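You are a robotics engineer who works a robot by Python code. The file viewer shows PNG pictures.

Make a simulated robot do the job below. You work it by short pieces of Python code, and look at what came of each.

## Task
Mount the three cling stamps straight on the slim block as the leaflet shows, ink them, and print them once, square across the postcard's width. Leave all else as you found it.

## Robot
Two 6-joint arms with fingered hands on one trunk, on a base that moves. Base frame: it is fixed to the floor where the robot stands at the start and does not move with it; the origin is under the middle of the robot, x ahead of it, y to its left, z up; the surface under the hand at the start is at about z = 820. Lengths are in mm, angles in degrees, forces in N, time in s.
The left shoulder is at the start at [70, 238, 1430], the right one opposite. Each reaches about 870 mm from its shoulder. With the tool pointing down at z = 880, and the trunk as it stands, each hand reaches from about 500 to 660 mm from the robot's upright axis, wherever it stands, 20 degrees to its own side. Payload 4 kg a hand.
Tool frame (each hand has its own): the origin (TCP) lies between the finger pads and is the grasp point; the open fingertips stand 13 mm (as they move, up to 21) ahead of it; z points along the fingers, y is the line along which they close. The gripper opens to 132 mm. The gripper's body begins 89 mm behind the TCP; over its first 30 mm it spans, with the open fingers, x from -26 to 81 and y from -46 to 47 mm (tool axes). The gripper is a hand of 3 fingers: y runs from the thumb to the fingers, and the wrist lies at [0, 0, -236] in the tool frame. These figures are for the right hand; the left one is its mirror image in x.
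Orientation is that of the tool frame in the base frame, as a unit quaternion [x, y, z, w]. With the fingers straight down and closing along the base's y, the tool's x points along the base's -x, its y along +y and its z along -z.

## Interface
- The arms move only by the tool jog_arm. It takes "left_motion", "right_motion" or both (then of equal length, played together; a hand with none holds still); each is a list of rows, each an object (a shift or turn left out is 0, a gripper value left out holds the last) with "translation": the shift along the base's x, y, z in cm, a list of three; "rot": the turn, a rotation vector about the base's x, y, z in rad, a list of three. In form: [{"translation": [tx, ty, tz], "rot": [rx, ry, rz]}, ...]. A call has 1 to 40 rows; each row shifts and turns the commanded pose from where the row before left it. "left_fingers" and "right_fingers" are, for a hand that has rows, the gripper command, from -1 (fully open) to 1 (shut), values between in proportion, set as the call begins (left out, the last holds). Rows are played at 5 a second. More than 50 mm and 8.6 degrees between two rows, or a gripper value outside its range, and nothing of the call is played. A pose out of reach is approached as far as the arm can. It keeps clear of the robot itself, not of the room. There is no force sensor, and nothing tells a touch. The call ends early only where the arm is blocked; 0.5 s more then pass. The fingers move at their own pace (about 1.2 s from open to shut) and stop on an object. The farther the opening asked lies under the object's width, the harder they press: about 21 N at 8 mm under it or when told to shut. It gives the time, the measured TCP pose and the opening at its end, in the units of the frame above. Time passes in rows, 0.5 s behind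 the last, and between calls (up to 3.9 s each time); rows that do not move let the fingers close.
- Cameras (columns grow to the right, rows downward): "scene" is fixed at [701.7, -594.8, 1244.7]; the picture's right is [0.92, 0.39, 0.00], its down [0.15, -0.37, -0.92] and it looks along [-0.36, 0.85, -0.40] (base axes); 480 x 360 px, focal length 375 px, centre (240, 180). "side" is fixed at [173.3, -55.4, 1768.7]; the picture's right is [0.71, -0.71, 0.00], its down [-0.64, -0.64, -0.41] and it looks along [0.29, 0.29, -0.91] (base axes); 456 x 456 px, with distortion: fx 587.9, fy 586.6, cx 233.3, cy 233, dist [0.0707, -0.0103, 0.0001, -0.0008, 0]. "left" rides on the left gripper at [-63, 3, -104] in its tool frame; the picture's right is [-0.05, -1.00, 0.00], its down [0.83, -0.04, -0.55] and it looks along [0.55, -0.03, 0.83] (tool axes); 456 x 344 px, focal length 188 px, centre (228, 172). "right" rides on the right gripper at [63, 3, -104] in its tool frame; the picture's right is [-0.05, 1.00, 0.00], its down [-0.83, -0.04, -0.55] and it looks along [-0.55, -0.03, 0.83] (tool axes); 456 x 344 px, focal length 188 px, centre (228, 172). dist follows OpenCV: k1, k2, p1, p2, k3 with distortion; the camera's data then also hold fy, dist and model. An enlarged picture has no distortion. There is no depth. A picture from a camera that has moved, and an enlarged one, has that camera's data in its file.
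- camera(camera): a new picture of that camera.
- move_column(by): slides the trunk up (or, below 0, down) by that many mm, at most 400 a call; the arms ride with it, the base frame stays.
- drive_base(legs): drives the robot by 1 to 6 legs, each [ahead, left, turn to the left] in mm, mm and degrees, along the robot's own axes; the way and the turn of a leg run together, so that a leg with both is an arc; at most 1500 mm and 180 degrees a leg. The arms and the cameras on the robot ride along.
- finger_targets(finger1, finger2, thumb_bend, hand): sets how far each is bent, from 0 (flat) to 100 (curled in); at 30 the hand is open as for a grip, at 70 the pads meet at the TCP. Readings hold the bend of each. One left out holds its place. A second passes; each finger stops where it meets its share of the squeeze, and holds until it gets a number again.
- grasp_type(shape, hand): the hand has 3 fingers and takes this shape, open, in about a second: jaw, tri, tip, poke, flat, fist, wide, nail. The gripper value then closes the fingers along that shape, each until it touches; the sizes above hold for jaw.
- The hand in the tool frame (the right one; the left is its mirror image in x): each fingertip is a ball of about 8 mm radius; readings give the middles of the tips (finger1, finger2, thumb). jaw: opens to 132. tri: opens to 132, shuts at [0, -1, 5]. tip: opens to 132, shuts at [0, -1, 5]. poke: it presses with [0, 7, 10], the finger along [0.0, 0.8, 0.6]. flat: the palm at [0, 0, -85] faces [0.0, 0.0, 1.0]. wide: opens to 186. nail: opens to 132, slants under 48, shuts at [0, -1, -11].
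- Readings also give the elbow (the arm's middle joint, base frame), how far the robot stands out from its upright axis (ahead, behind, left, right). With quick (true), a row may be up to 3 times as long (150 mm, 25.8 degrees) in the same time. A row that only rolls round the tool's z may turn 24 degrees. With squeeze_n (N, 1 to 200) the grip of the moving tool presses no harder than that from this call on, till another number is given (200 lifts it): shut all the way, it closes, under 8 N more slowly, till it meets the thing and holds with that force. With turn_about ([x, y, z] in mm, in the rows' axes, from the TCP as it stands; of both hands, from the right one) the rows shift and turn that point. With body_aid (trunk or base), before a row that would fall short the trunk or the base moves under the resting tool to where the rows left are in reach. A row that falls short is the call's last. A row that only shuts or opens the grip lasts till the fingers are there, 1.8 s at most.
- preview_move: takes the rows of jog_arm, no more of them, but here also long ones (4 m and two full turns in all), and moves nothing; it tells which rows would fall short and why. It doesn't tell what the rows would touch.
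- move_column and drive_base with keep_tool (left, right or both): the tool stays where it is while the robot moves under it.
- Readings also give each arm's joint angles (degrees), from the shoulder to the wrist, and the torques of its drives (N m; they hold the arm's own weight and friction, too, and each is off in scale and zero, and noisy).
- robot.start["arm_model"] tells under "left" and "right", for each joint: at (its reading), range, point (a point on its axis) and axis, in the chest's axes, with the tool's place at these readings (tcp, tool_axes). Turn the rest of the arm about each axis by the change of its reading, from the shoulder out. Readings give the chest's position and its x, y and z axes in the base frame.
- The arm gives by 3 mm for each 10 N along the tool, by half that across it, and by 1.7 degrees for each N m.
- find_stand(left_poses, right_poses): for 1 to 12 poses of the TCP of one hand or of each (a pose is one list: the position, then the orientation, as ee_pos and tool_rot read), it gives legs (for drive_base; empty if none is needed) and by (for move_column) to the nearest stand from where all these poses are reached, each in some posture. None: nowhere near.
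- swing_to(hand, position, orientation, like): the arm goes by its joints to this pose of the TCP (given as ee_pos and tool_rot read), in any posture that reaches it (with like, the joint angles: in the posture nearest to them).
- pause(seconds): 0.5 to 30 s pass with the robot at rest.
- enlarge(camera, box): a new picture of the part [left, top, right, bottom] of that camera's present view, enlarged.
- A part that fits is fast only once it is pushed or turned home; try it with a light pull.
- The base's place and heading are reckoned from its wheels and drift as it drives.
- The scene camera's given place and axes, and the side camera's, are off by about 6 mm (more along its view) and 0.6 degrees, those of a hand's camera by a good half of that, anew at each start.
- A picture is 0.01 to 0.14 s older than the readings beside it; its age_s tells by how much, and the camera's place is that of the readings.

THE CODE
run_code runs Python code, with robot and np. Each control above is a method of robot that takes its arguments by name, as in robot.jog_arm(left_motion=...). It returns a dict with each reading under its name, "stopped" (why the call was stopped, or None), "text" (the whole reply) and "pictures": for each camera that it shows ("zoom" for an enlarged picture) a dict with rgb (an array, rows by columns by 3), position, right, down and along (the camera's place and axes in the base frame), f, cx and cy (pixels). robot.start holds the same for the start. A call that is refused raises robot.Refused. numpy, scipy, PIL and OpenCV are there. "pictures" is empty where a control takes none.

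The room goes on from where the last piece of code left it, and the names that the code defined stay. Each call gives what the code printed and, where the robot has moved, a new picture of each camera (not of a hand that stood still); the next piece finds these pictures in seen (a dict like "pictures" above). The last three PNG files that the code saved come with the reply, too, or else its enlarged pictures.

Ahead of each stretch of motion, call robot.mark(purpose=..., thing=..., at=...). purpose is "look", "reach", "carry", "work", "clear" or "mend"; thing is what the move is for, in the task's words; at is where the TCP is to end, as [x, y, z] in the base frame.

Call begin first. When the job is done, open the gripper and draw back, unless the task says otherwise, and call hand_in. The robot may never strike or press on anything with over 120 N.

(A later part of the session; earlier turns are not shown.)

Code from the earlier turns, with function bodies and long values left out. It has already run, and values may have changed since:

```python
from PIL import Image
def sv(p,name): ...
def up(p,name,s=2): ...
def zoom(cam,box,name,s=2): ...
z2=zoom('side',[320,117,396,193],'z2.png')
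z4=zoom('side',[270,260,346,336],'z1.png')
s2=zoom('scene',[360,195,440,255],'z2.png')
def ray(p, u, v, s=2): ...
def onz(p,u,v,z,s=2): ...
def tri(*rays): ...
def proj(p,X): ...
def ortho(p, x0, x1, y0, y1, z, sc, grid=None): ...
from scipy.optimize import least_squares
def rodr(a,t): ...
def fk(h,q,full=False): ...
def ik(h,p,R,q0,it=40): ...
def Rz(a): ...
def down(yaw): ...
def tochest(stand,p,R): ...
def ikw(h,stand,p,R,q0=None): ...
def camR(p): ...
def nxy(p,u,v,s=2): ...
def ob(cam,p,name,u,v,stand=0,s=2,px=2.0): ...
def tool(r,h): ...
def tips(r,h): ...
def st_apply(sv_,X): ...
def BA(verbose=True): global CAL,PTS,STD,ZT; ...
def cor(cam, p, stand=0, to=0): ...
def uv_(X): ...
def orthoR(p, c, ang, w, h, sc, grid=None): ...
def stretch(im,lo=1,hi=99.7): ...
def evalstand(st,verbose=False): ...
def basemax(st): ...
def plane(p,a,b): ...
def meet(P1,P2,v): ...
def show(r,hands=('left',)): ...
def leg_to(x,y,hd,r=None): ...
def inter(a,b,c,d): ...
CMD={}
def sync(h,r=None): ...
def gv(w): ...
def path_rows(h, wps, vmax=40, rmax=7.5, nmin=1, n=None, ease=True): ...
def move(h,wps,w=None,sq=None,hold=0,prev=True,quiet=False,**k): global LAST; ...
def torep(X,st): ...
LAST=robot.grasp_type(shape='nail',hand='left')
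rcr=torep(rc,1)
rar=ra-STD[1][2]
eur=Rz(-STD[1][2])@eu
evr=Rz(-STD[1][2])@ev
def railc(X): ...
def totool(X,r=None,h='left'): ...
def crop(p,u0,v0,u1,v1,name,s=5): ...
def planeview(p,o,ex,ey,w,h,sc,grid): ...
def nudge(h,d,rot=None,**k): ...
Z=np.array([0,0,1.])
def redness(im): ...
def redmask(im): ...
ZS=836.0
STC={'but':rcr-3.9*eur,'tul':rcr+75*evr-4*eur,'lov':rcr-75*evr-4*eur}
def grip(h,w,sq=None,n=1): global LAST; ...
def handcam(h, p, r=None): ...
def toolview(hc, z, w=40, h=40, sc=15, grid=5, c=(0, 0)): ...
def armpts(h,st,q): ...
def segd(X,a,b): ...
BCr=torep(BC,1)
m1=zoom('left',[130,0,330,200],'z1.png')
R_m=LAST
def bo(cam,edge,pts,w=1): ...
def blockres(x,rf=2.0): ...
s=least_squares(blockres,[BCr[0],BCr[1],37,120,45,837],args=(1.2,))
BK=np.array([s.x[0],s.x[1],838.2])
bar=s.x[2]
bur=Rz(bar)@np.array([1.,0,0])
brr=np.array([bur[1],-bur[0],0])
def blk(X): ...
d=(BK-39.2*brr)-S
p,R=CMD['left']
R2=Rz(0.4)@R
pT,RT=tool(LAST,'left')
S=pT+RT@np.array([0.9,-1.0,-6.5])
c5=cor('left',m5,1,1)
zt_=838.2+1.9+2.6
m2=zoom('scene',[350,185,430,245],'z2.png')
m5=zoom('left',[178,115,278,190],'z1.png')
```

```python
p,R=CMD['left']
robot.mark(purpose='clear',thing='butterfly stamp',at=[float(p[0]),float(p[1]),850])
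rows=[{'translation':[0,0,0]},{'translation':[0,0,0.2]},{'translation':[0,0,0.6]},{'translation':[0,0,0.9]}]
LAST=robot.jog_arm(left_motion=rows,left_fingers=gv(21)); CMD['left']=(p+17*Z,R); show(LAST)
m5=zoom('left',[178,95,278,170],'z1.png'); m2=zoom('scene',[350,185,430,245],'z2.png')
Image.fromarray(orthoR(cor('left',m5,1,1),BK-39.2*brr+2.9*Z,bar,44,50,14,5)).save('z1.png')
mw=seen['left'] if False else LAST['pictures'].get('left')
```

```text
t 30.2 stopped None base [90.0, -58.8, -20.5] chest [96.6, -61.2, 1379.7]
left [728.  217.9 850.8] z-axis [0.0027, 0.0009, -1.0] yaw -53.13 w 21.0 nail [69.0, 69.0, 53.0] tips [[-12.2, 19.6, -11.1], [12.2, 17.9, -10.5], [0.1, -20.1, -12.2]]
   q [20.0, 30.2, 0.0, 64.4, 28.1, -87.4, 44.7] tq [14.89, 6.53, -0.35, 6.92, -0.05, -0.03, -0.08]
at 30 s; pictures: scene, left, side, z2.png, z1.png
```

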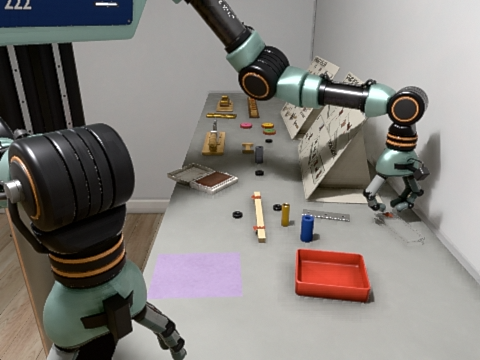

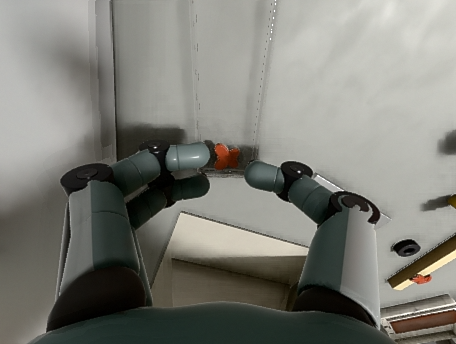

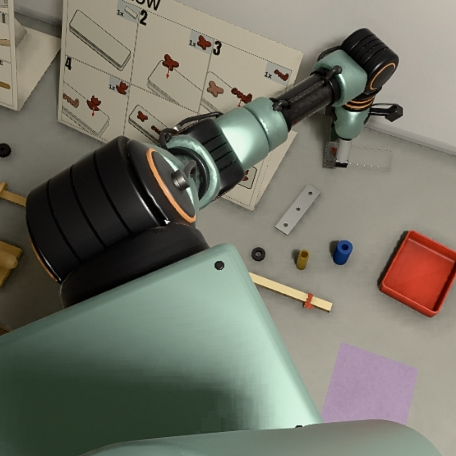

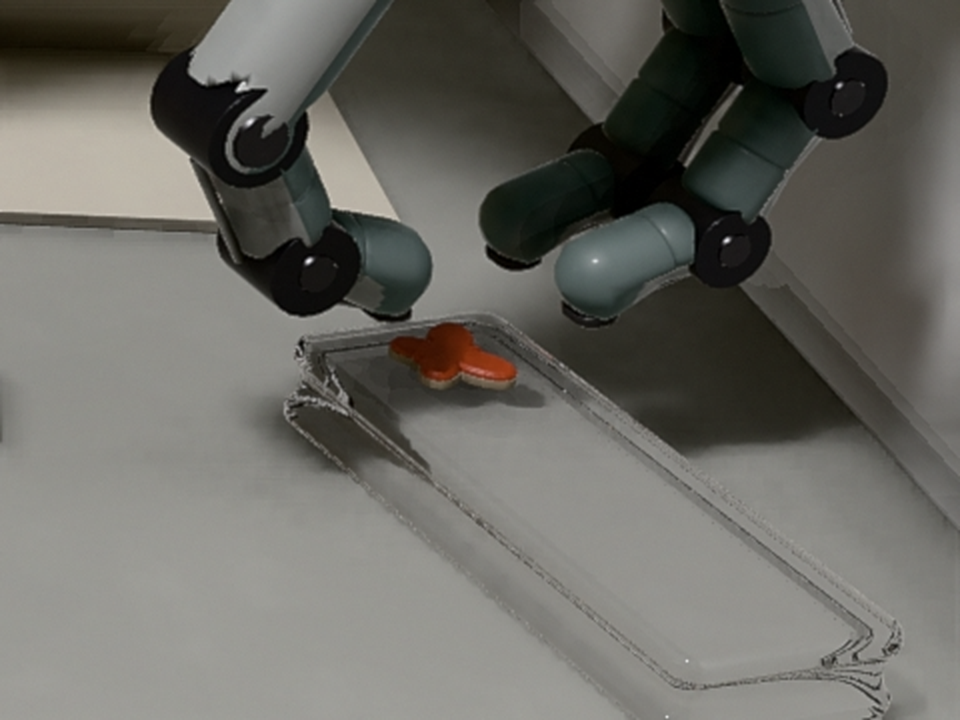

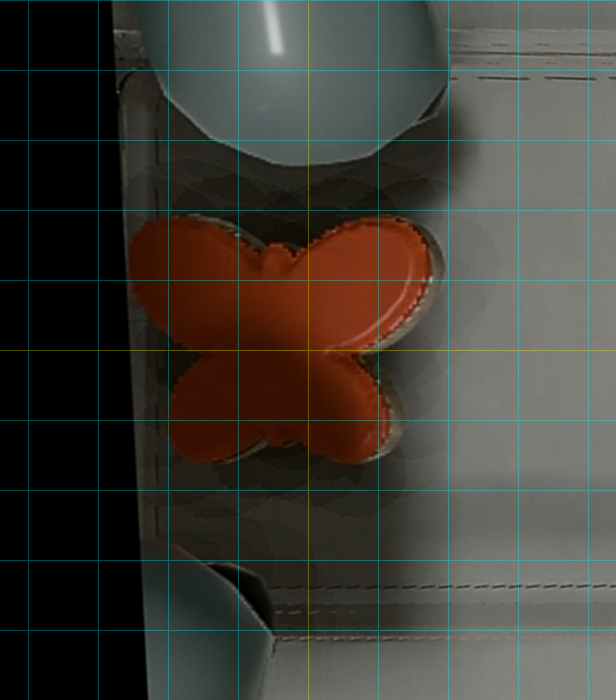

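```python
# love: centre of the letters' body, in rail coordinates
Pl=rcr-2.9*eur+(-75+3.9)*evr; YL=rar
Rl=down(YL); Pl=Pl+1.0*Rl[:,1]; Pl[2]=836.5
print(Pl)
robot.mark(purpose='reach',thing='love stamp',at=[float(x) for x in Pl])
p,R=CMD['left']
move('left',[([700,200,880],down(-50)),([530,95,892],down(8)),([Pl[0]+2,Pl[1]+1,868],down(YL-1)),(Pl,Rl)],vmax=26,rmax=7)
k1=zoom('left',[180,120,280,195],'z1.png')
k2=zoom('scene',[220,190,300,250],'z2.png')
m3=zoom('side',[318,120,394,196],'z3.png')
Image.fromarray(orthoR(cor('side',m3,0,1),BK+2.6*Z,bar,140,60,7,10)).save('z3.png')
```

```text
[475.27  65.15 836.5 ]
t 33.7 stopped None base [90.0, -58.8, -20.5] chest [93.6, -61.8, 1378.7]
left [473.4  64.2 838.2] z-axis [-0.0024, 0.0016, -1.0] yaw 22.37 w 21.0 nail [69.0, 69.0, 53.0] tips [[-12.2, 19.6, -11.1], [12.2, 17.9, -10.5], [0.1, -20.1, -12.2]]
   q [-18.7, 3.2, 0.0, 115.7, 2.9, -97.0, 134.1] tq [3.07, 0.25, -0.29, 8.19, -0.09, 0.14, -0.15]
   meas-cmd [-1.87 -0.95  1.7 ] [ 0.09  0.14 -0.52] rows 16
at 34 s; pictures: scene, left, side, z1.png, z2.png, z3.png
```

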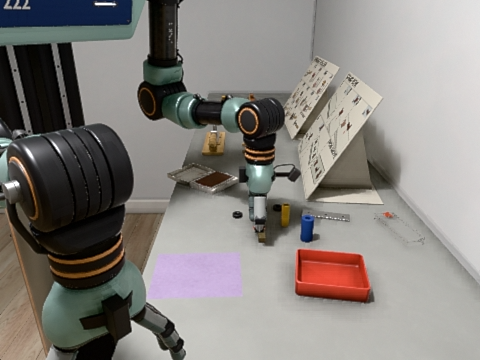

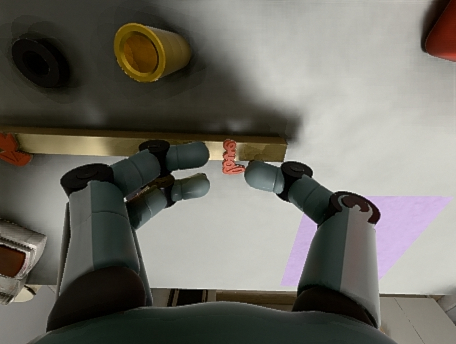

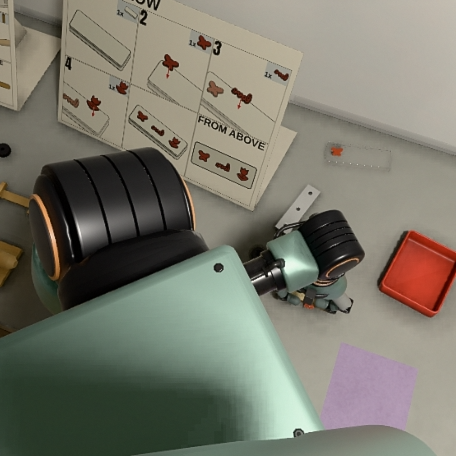

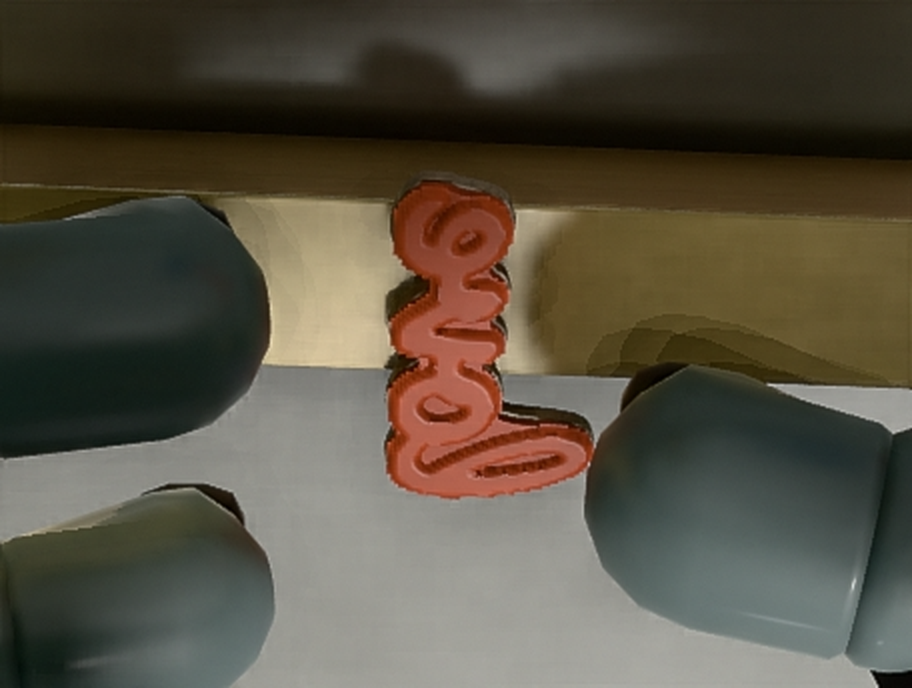

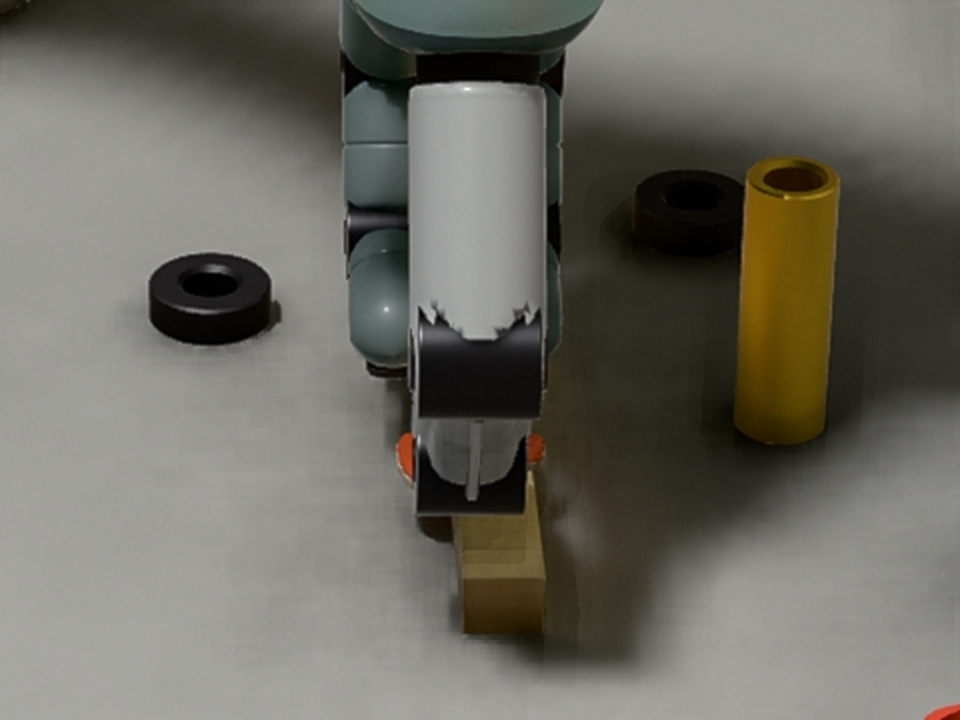

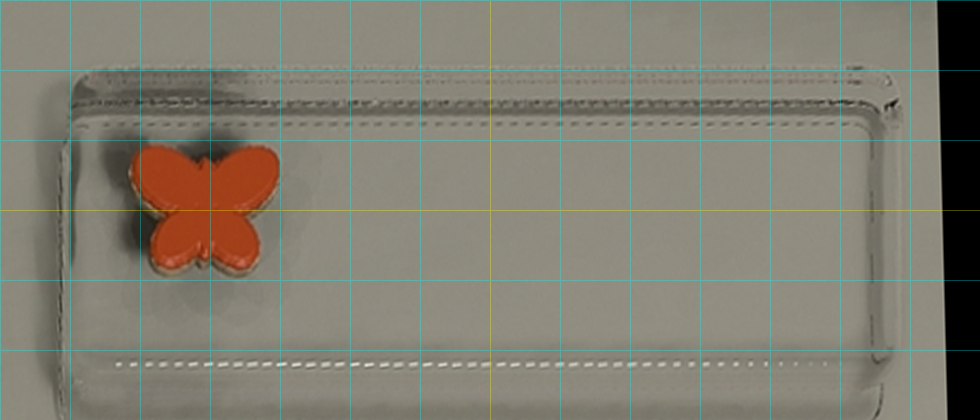

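```python
rr=robot.enlarge(camera='left',box=[180,120,280,195]); print(rr.keys()); 
HC0=handcam('left',robot.start['pictures']['left'],robot.start); print(HC0['position'],HC0['along'],HC0['right'])
hh=handcam('left',LAST['pictures']['left'],LAST) if 'left' in LAST['pictures'] else None
print(None if hh is None else (hh['position'],hh['along']))
hh=handcam('left',k1,LAST); print(hh['position'],hh['along'])
def intool(p,H=None):
    H=H or HC0; q=dict(p); q.update({k:H[k] for k in('position','right','down','along')}); return q
Image.fromarray(np.hstack([toolview(intool(k1),838.0-836.0,50,50,12),toolview(intool(k1),-4.2,50,50,12)])).save('z1.png')
lc_=cor('left',k1,1,1)
c=STC['lov'].copy(); c[2]=ZS
Image.fromarray(np.hstack([orthoR(lc_,c,rar,40,40,12,5),orthoR(cor('side',z4,0,1),c,rar,40,40,12,5)])).save('z2.png')
print(railc(tool(LAST,'left')[0]))
```

```text
dict_keys(['stopped', 'text', '4.56 times; it has an f, cx and cy of its own', 'pictures'])
[ -65.27    1.01 -108.83] [ 0.56 -0.03  0.83] [-0.05 -1.    0.  ]
None
[ -65.1     0.94 -108.09] [ 0.56 -0.03  0.83]
[ -5.   -70.25 838.2 ]
at 34 s; pictures: z1.png, z2.png
```

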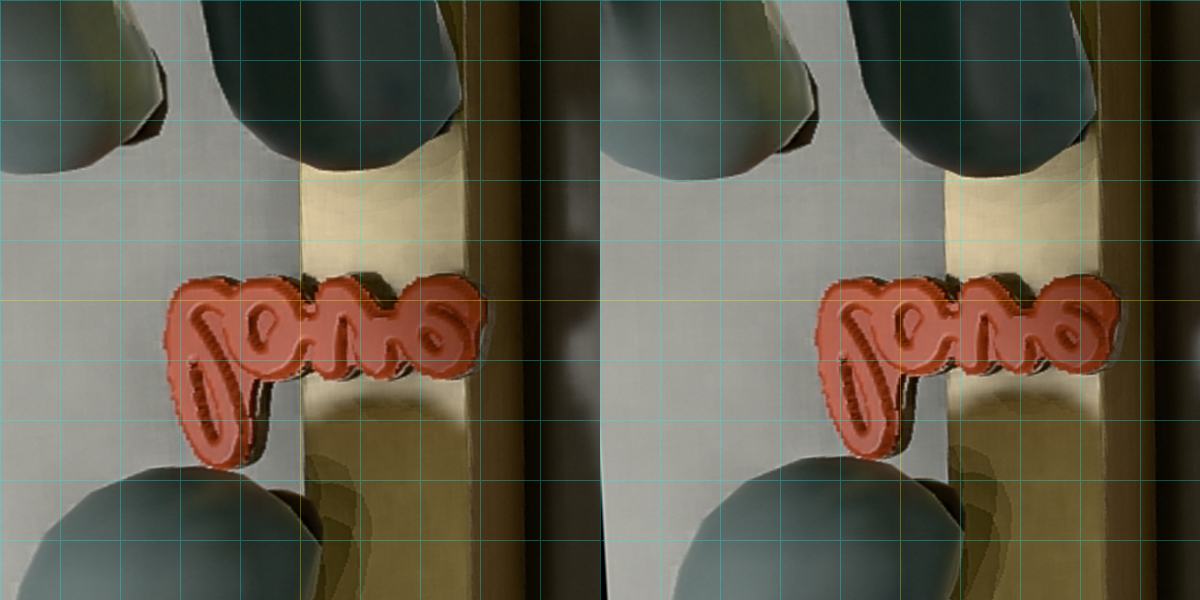

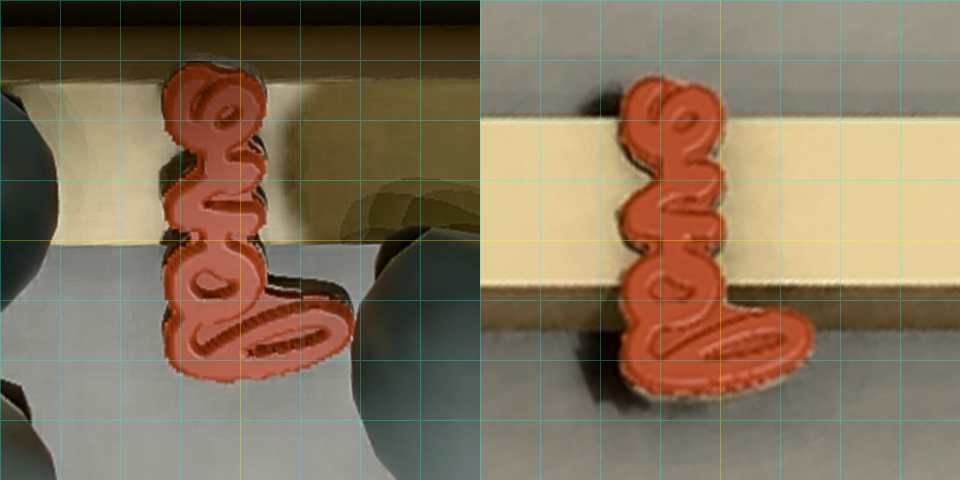

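```python
p,R=CMD['left']; d=3.3*eur-0.5*evr
robot.mark(purpose='reach',thing='love stamp',at=[476,65,829.5])
move('left',[(p+d-4*Z,Rz(0.4)@R),(p+d-8.9*Z,Rz(0.4)@R)],vmax=3)
k1=zoom('left',[180,120,280,195],'z1.png')
k2=zoom('scene',[220,190,300,250],'z2.png')
Image.fromarray(np.hstack([toolview(intool(k1),-6.3,50,50,12),toolview(intool(k1),-3.7,50,50,12)])).save('z1.png')
```

```text
t 35.1 stopped None base [90.0, -58.8, -20.5] chest [93.6, -61.7, 1378.7]
left [478.3  63.4 830. ] z-axis [-0.0004, 0.002, -1.0] yaw 22.96 w 21.0 nail [69.0, 69.0, 53.0] tips [[-12.2, 19.6, -11.1], [12.2, 17.9, -10.5], [0.1, -20.1, -12.2]]
   q [-17.9, 3.3, 0.0, 113.5, 3.1, -95.6, 134.5] tq [3.03, 0.46, -0.41, 7.82, -0.05, 0.05, -0.09]
   meas-cmd [-0.21 -2.57  2.4 ] [ 0.11  0.02 -0.33] rows 6
at 35 s; pictures: scene, left, side, z2.png, z1.png
```

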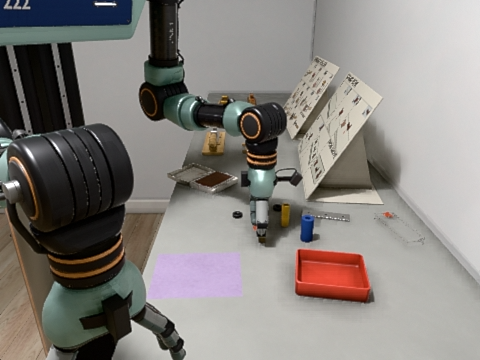

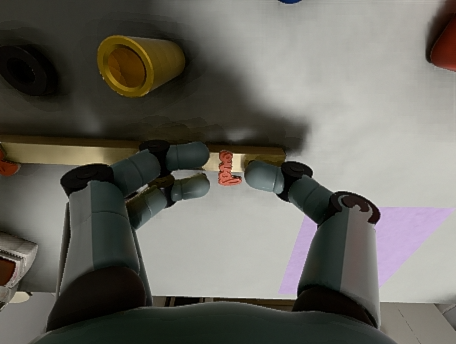

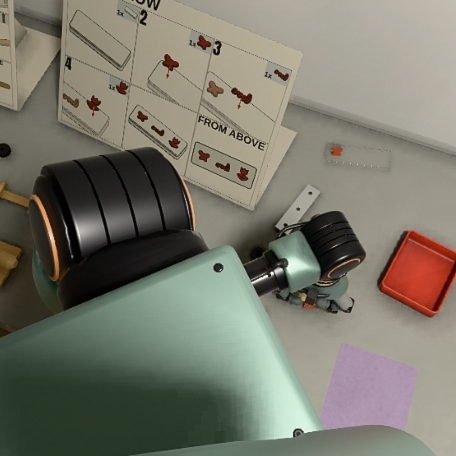

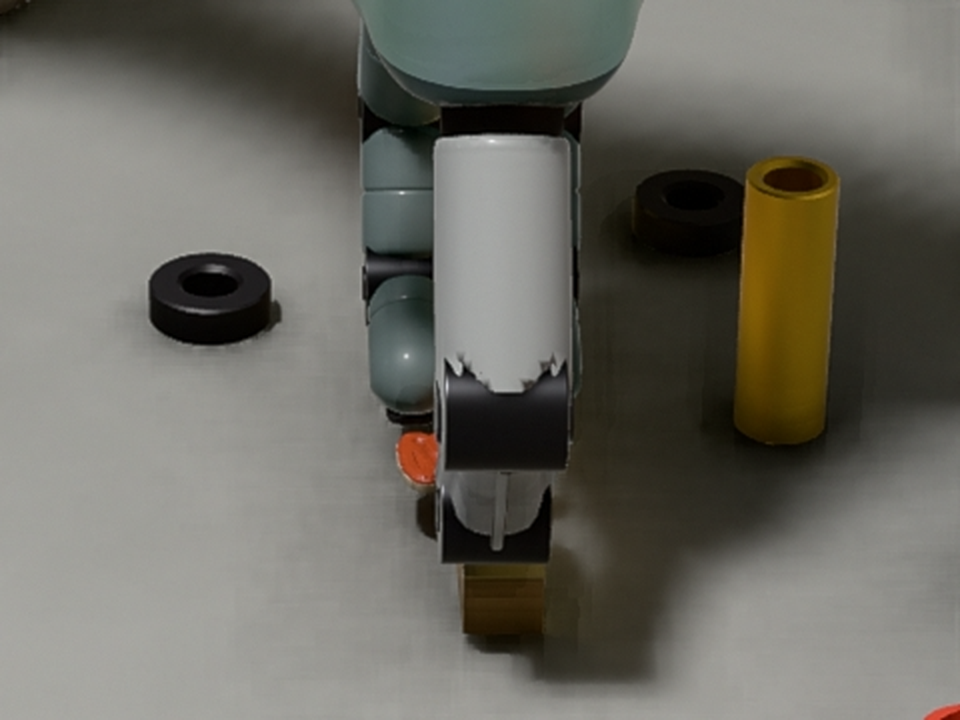

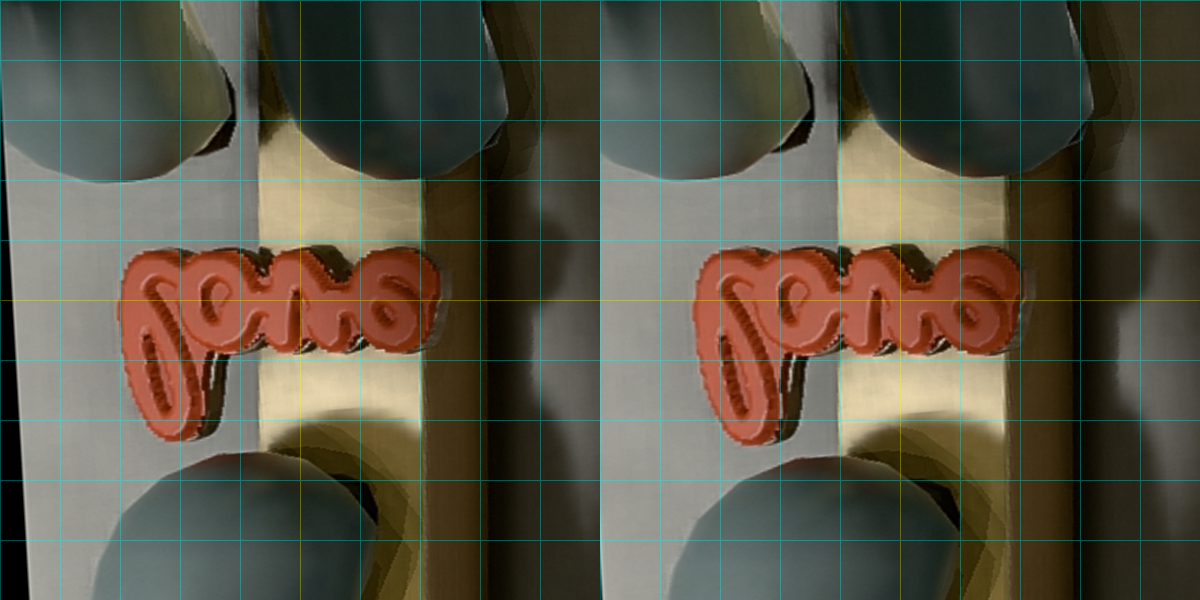

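```python
nudge('left',-0.9*eur+0.5*evr-0.5*Z)
grip('left',0,sq=5,n=4)
k1=zoom('left',[180,120,280,195],'z1.png')
k2=zoom('scene',[220,190,300,250],'z2.png')
Image.fromarray(np.hstack([toolview(intool(k1),-6.3,50,50,12),toolview(intool(k1),-3.7,50,50,12)])).save('z3.png')
```

```text
t 35.6 stopped None base [90.0, -58.8, -20.5] chest [93.6, -61.7, 1378.7]
left [476.6  63.7 828.7] z-axis [0.0016, 0.0024, -1.0] yaw 22.96 w 21.0 nail [69.0, 69.0, 53.0] tips [[-12.2, 19.6, -11.1], [12.2, 17.9, -10.5], [0.1, -20.1, -12.2]]
   q [-18.1, 3.2, 0.0, 113.7, 3.0, -95.5, 134.5] tq [1.98, 0.39, -0.42, 7.68, 0.0, -0.17, -0.07]
   meas-cmd [-0.89 -2.38  1.6 ] [ 0.14 -0.09 -0.33] rows 1
t 36.9 stopped None base [90.0, -58.8, -20.5] chest [93.7, -61.9, 1378.7]
left [476.6  63.8 827.6] z-axis [-0.0008, 0.0039, -1.0] yaw 22.96 w 9.5 nail [73.0, 73.0, 55.0] tips [[-12.7, 10.4, -12.3], [12.3, 11.9, -11.3], [0.6, -16.0, -12.4]]
   q [-18.1, 3.1, 0.0, 113.6, 2.9, -95.5, 134.5] tq [3.08, 0.57, -0.4, 8.52, 0.14, 0.32, -0.06]
   meas-cmd [-0.89 -2.28  0.5 ]
at 37 s; pictures: scene, left, side, z1.png, z2.png, z3.png
```

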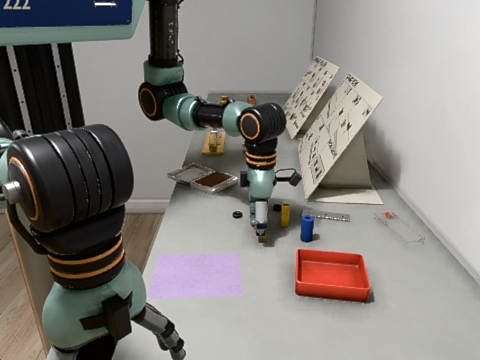

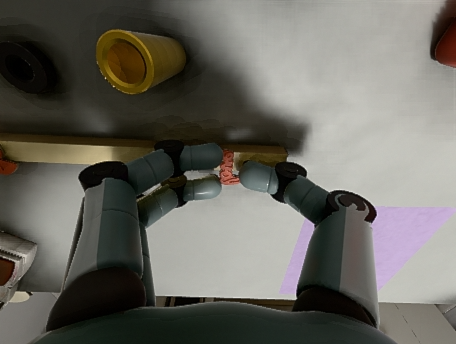

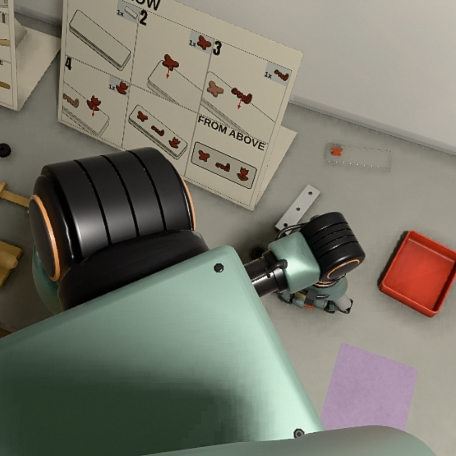

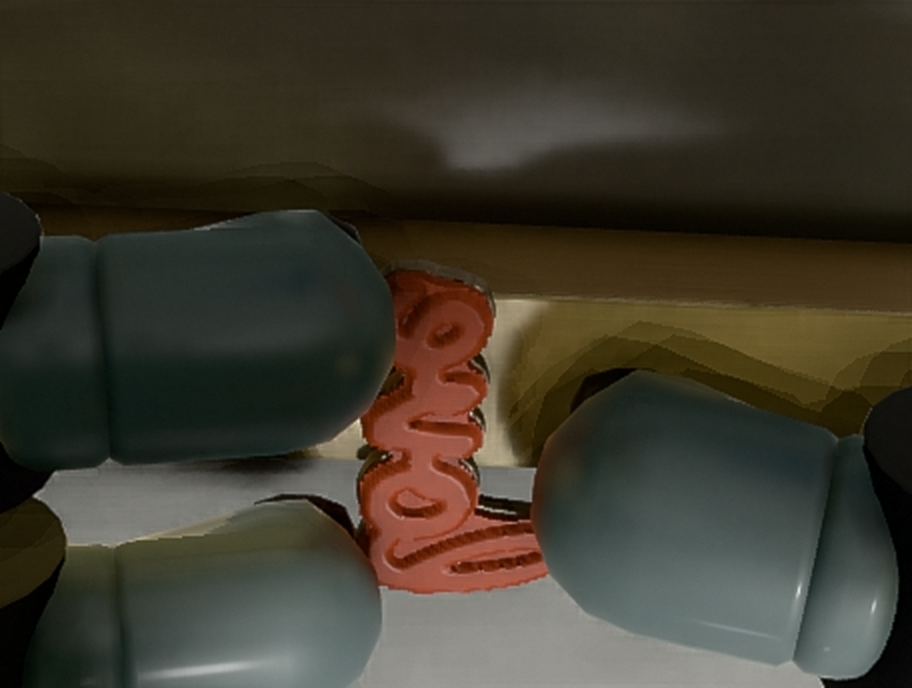

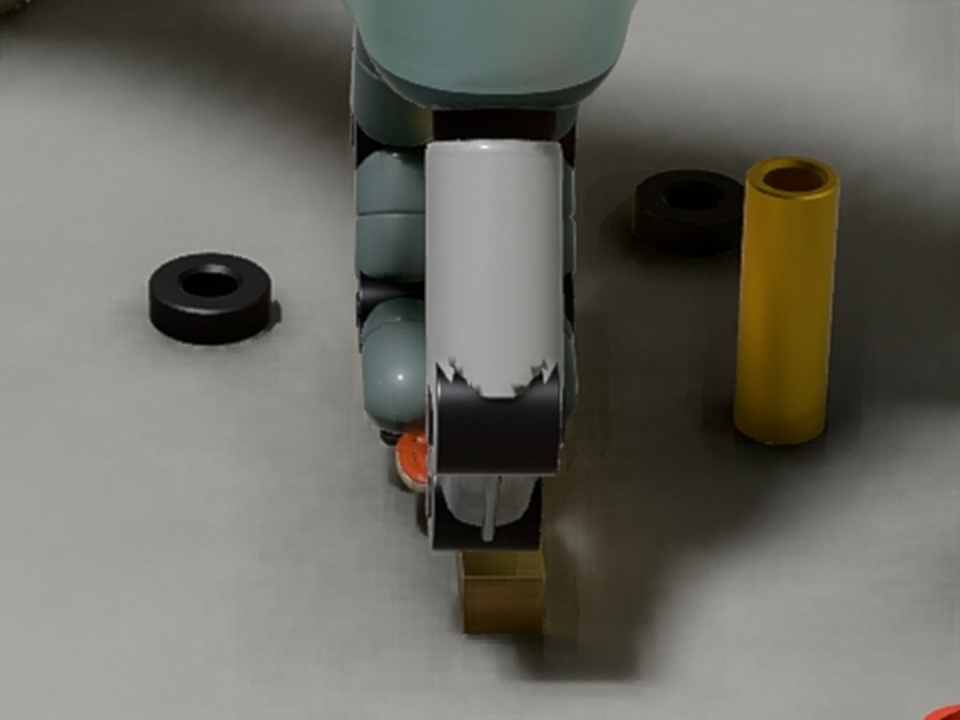

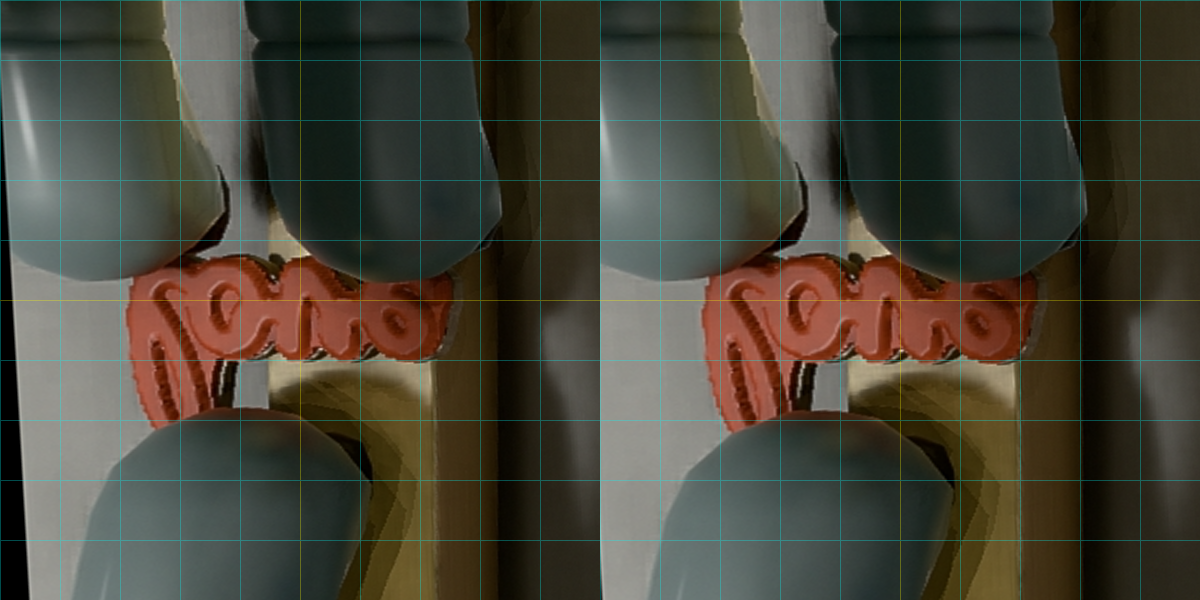

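```python
robot.mark(purpose='carry',thing='love stamp',at=[476,64,838])
nudge('left',9*Z,vmax=3)
k1=zoom('left',[180,120,280,195],'z1.png')
k2=zoom('scene',[220,190,300,250],'z2.png')
Image.fromarray(np.hstack([toolview(intool(k1),-6.3,50,50,12),toolview(intool(k1),-3.7,50,50,12)])).save('z3.png')
```

```text
t 38.3 stopped None base [90.0, -58.8, -20.5] chest [93.7, -61.6, 1378.7]
left [476.8  63.9 836.4] z-axis [-0.0004, 0.002, -1.0] yaw 22.96 w 4.2 nail [76.0, 74.0, 89.0] tips [[-12.2, 6.3, -12.2], [11.8, 9.6, -10.4], [-0.1, -12.2, -11.8]]
   q [-18.1, 3.4, 0.0, 115.2, 3.2, -97.2, 134.6] tq [4.53, 0.35, -0.27, 8.58, -0.06, -0.06, -0.1]
   meas-cmd [-0.69 -2.18  0.3 ] [ 0.11  0.02 -0.33] rows 5
at 38 s; pictures: scene, left, side, z1.png, z2.png, z3.png
```

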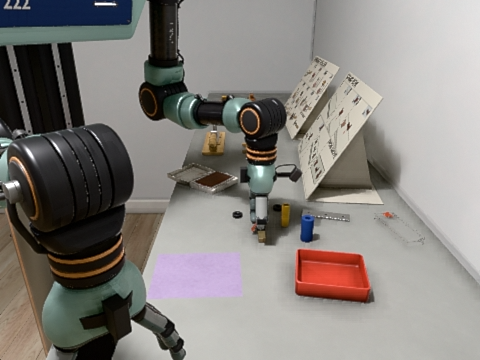

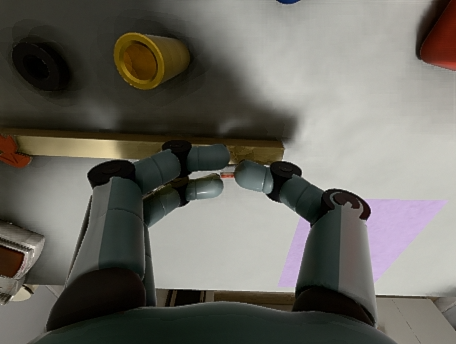

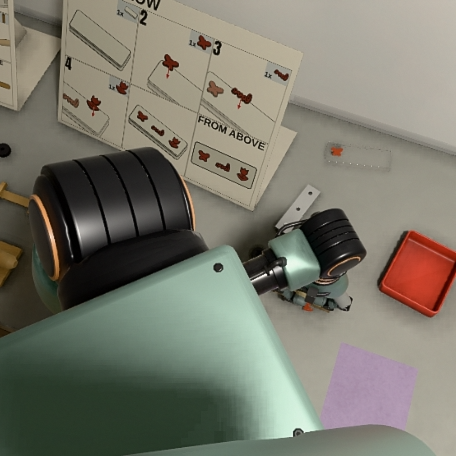

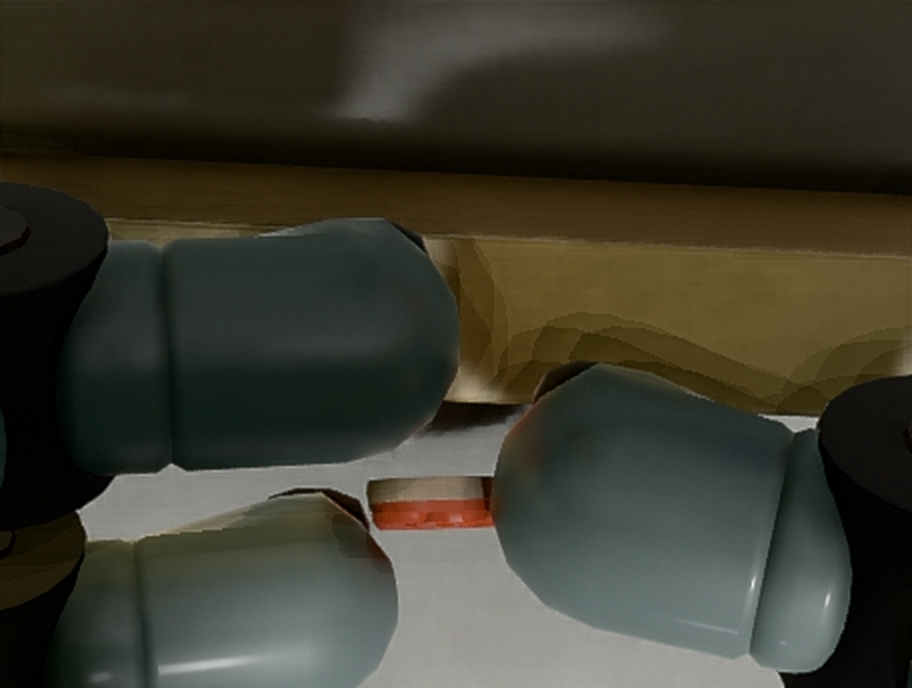

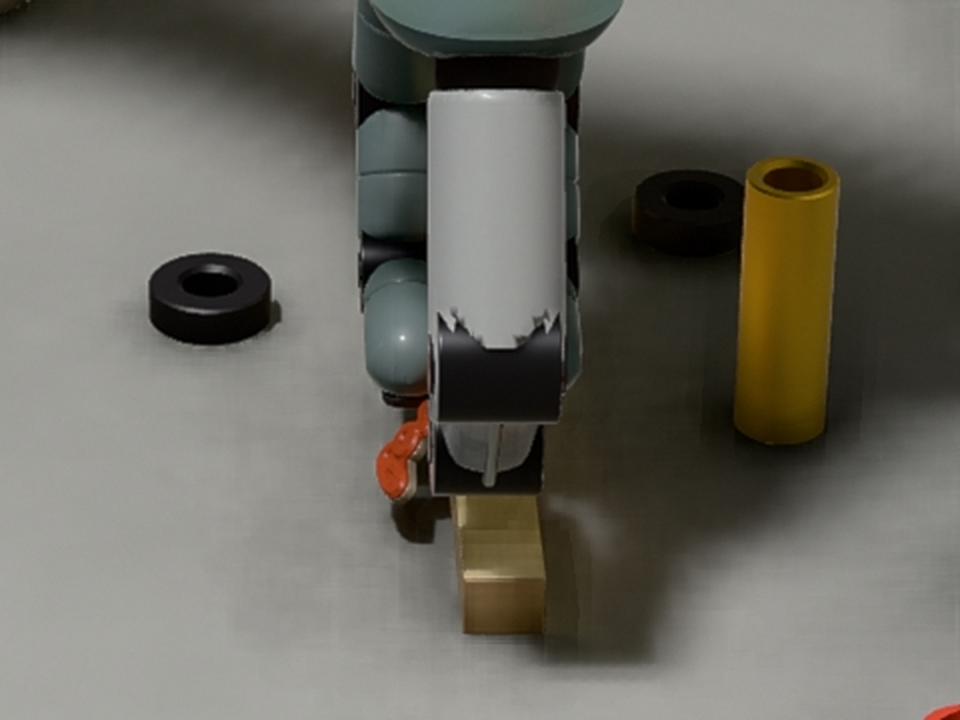

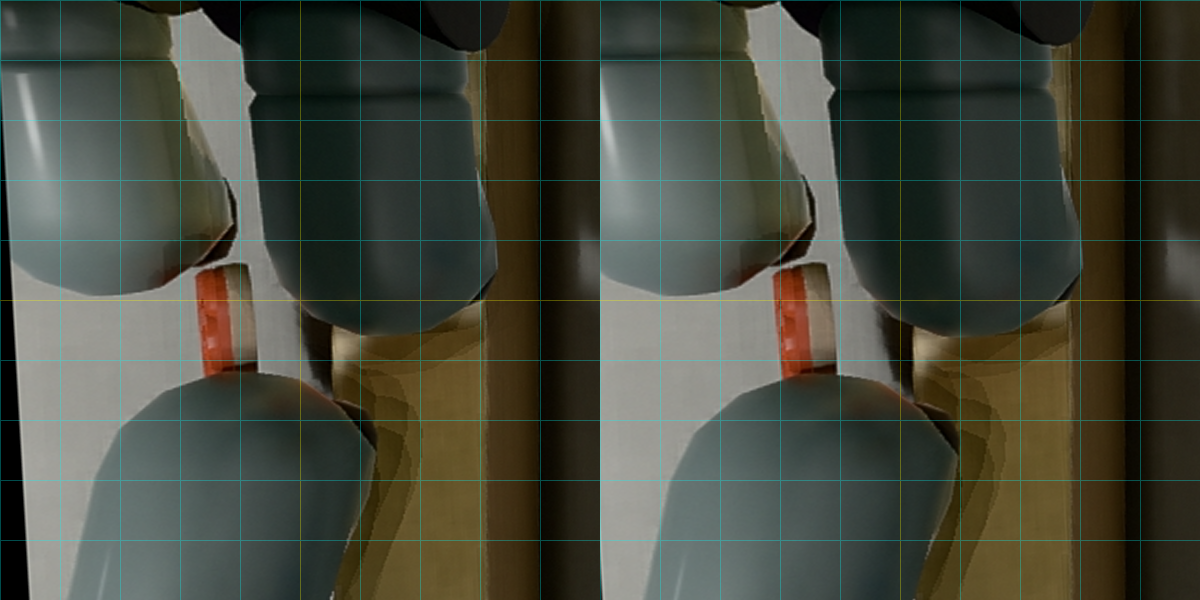

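```python
q1=zoom('left',[190,140,266,197],'z1.png'); q2=zoom('scene',[220,190,300,250],'z2.png'); q3=zoom('side',[272,262,348,338],'z3.png')
robot.mark(purpose='mend',thing='love stamp',at=[476,64,836.4])
LAST=robot.pause(seconds=1.5); show(LAST)
q1b=zoom('left',[190,140,266,197],'z1.png'); q2b=zoom('scene',[220,190,300,250],'z2.png')
a=np.hstack([q1['rgb'][80:300,100:340],q1b['rgb'][80:300,100:340]]); Image.fromarray(a).resize((a.shape[1]*3,a.shape[0]*3),Image.BICUBIC).save('z1.png')
a=np.hstack([q2['rgb'][170:280,165:245],q2b['rgb'][170:280,165:245]]); Image.fromarray(a).resize((a.shape[1]*7,a.shape[0]*7),Image.BICUBIC).save('z2.png')
up(q3,'z3.png')
```

```text
t 39.8 stopped None base [90.0, -58.8, -20.5] chest [93.7, -61.6, 1378.7]
left [477.   63.8 836.4] z-axis [-0.0004, 0.002, -1.0] yaw 22.96 w 4.2 nail [76.0, 74.0, 89.0] tips [[-12.2, 6.3, -12.2], [11.8, 9.6, -10.4], [-0.1, -12.2, -11.8]]
   q [-18.1, 3.4, 0.0, 115.2, 3.1, -97.1, 134.6] tq [3.49, 0.76, -0.34, 8.4, -0.01, -0.02, -0.05]
at 40 s; pictures: scene, side, z1.png, z2.png, z3.png
```

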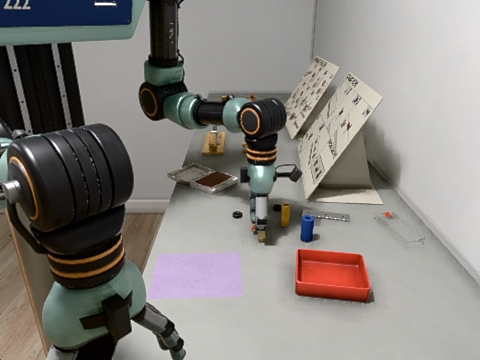

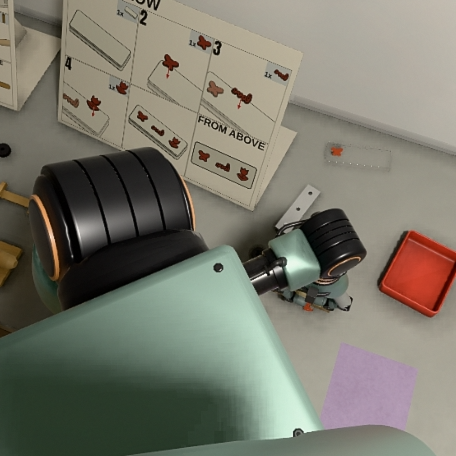

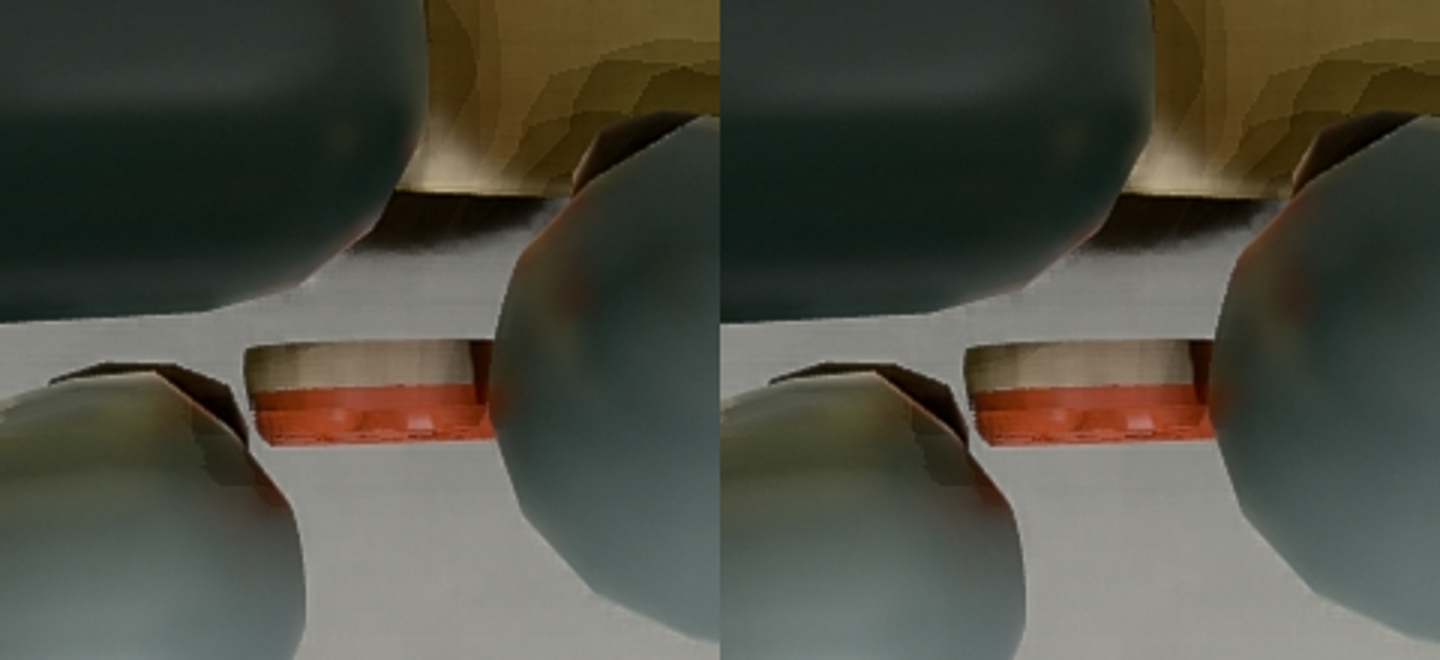

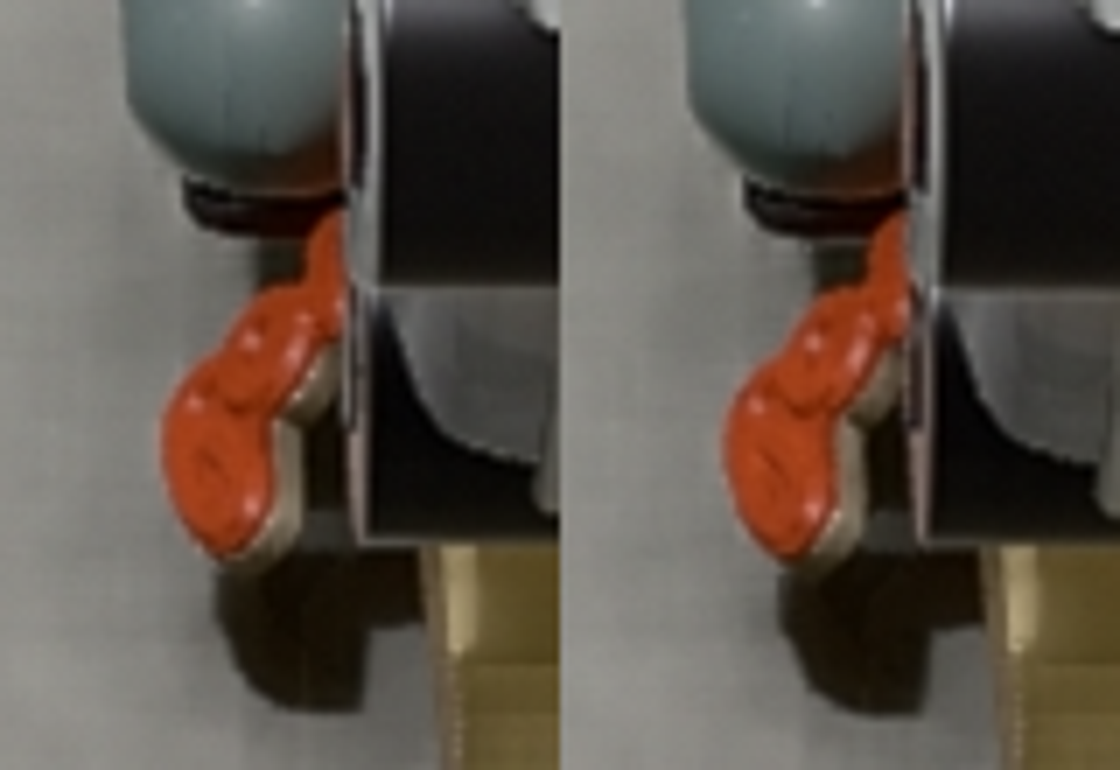

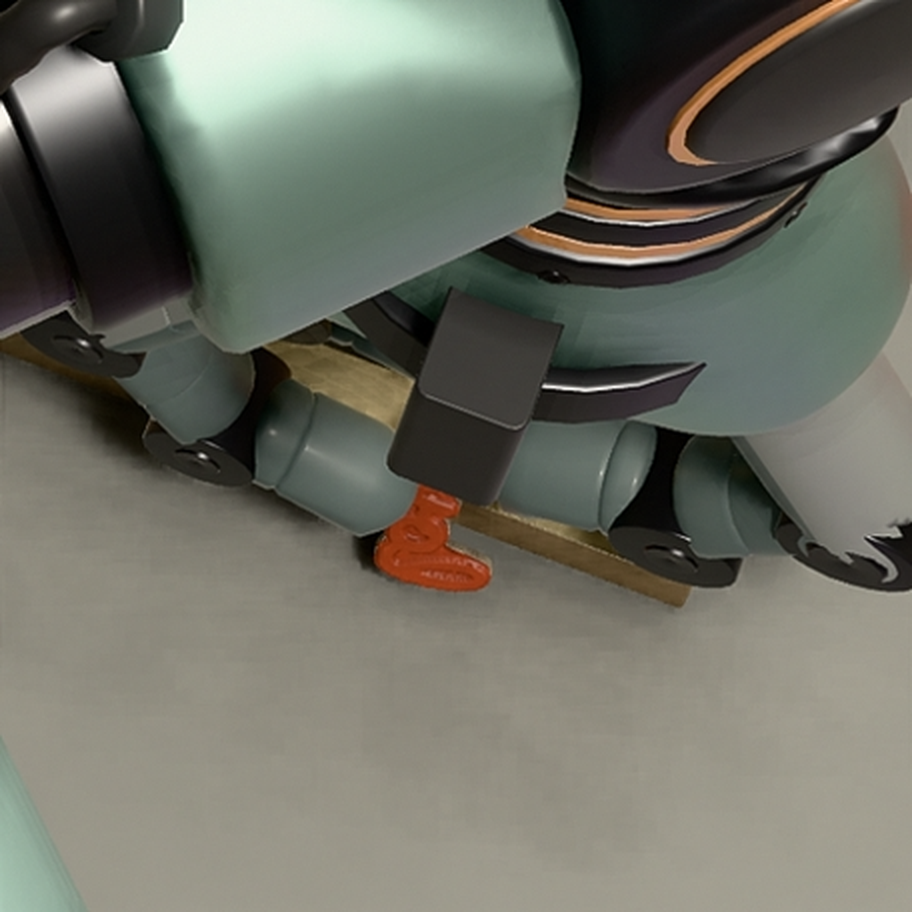

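```python
sc_=cor('scene',q2b,0,1); sd_=cor('side',q3,0,1)
for n,a,b in [('l top',(394.3,499.4),(490,577)),('l base',(378,462),(377,560)),('l hole',(390.5,473),(440,573)),('o hole',(403.5,438),(416,535))]:
    X,e=tri(ray(sc_,*a),ray(sd_,*b)); print(n,railc(X),totool(X),round(e[0],2))
hc=intool(q1b)
for n,(u,v) in dict(foam_top=(360,340),rub=(360,445),base=(247,365),xh=(480,365)).items():
    o,d=ray(hc,100+u/3,80+v/3,1); print(n,[o+d*(z-o[2])/d[2] for z in (-10,-4,8)])
print(railc(tool(LAST,'left')[0]))
```

```text
l top [-16.85 -83.16 832.81] [ 15.03 -11.13   3.57] 0.8
l base [-19.49 -67.8  831.04] [17.65  4.22  5.36] 0.49
l hole [-18.2  -76.4  833.71] [16.37 -4.37  2.68] 0.16
o hole [-15.74 -71.52 837.97] [13.9   0.51 -1.57] 0.11
foam_top [array([  1.37,  -1.15, -10.  ]), array([ 5.42, -1.28, -4.  ]), array([13.51, -1.54,  8.  ])]
rub [array([  5.93,  -1.37, -10.  ]), array([10.26, -1.51, -4.  ]), array([18.9, -1.8,  8. ])]
base [array([  2.66,   2.8 , -10.  ]), array([ 6.79,  2.91, -4.  ]), array([15.04,  3.13,  8.  ])]
xh [array([  2.21,  -5.45, -10.  ]), array([ 6.3 , -5.84, -4.  ]), array([14.5 , -6.62,  8.  ])]
[ -1.84 -72.02 836.4 ]
at 40 s; pictures: none, as the robot has not moved
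```

```python
cm=cor('left',m1,1,1); csd=cor('side',m3,0,1); csc=cor('scene',s2,0,1)
a_=np.radians(rar); 
def U(X): return (np.array(X)-rcr)@eur
print('BK u',U(BK),'v',(BK-rcr)@evr)
for z in (822,830,838,846):
    print(z,'hand',[round(U(onz(cm,*a,z)),1) for a in [(37,0),(62,540),(26,0),(52,540),(0,100),(25,540)]],
      'scene',[round(U(onz(csc,*a,z)),1) for a in [(472,0),(960,545),(522,0),(960,485)]],
      'side',[round(U(onz(cor('side',z2,0,1),*a,z)),1) for a in [(165,0),(912,243),(245,0),(912,215)]])
up(m1,'z1.png')
w3=zoom('scene',[400,215,480,275],'z2.png'); w4=zoom('scene',[270,0,390,110],'z3.png')
```

```text
BK u 296.9737809649055 v -65.23682345679728
822 hand [np.float64(372.6), np.float64(372.7), np.float64(374.3), np.float64(375.0), np.float64(379.4), np.float64(381.4)] scene [np.float64(371.0), np.float64(371.0), np.float64(381.8), np.float64(380.5)] side [np.float64(372.6), np.float64(372.7), np.float64(377.5), np.float64(377.9)]
830 hand [np.float64(368.6), np.float64(368.6), np.float64(370.1), np.float64(370.9), np.float64(375.0), np.float64(376.8)] scene [np.float64(363.2), np.float64(363.1), np.float64(373.8), np.float64(372.5)] side [np.float64(366.7), np.float64(366.8), np.float64(371.6), np.float64(372.0)]
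838 hand [np.float64(364.5), np.float64(364.6), np.float64(366.0), np.float64(366.7), np.float64(370.5), np.float64(372.3)] scene [np.float64(355.3), np.float64(355.3), np.float64(365.8), np.float64(364.5)] side [np.float64(360.9), np.float64(360.9), np.float64(365.6), np.float64(366.0)]
846 hand [np.float64(360.5), np.float64(360.5), np.float64(361.8), np.float64(362.5), np.float64(366.1), np.float64(367.7)] scene [np.float64(347.5), np.float64(347.5), np.float64(357.8), np.float64(356.5)] side [np.float64(355.0), np.float64(355.0), np.float64(359.7), np.float64(360.1)]
at 40 s; pictures: z1.png, z2.png, z3.png
```

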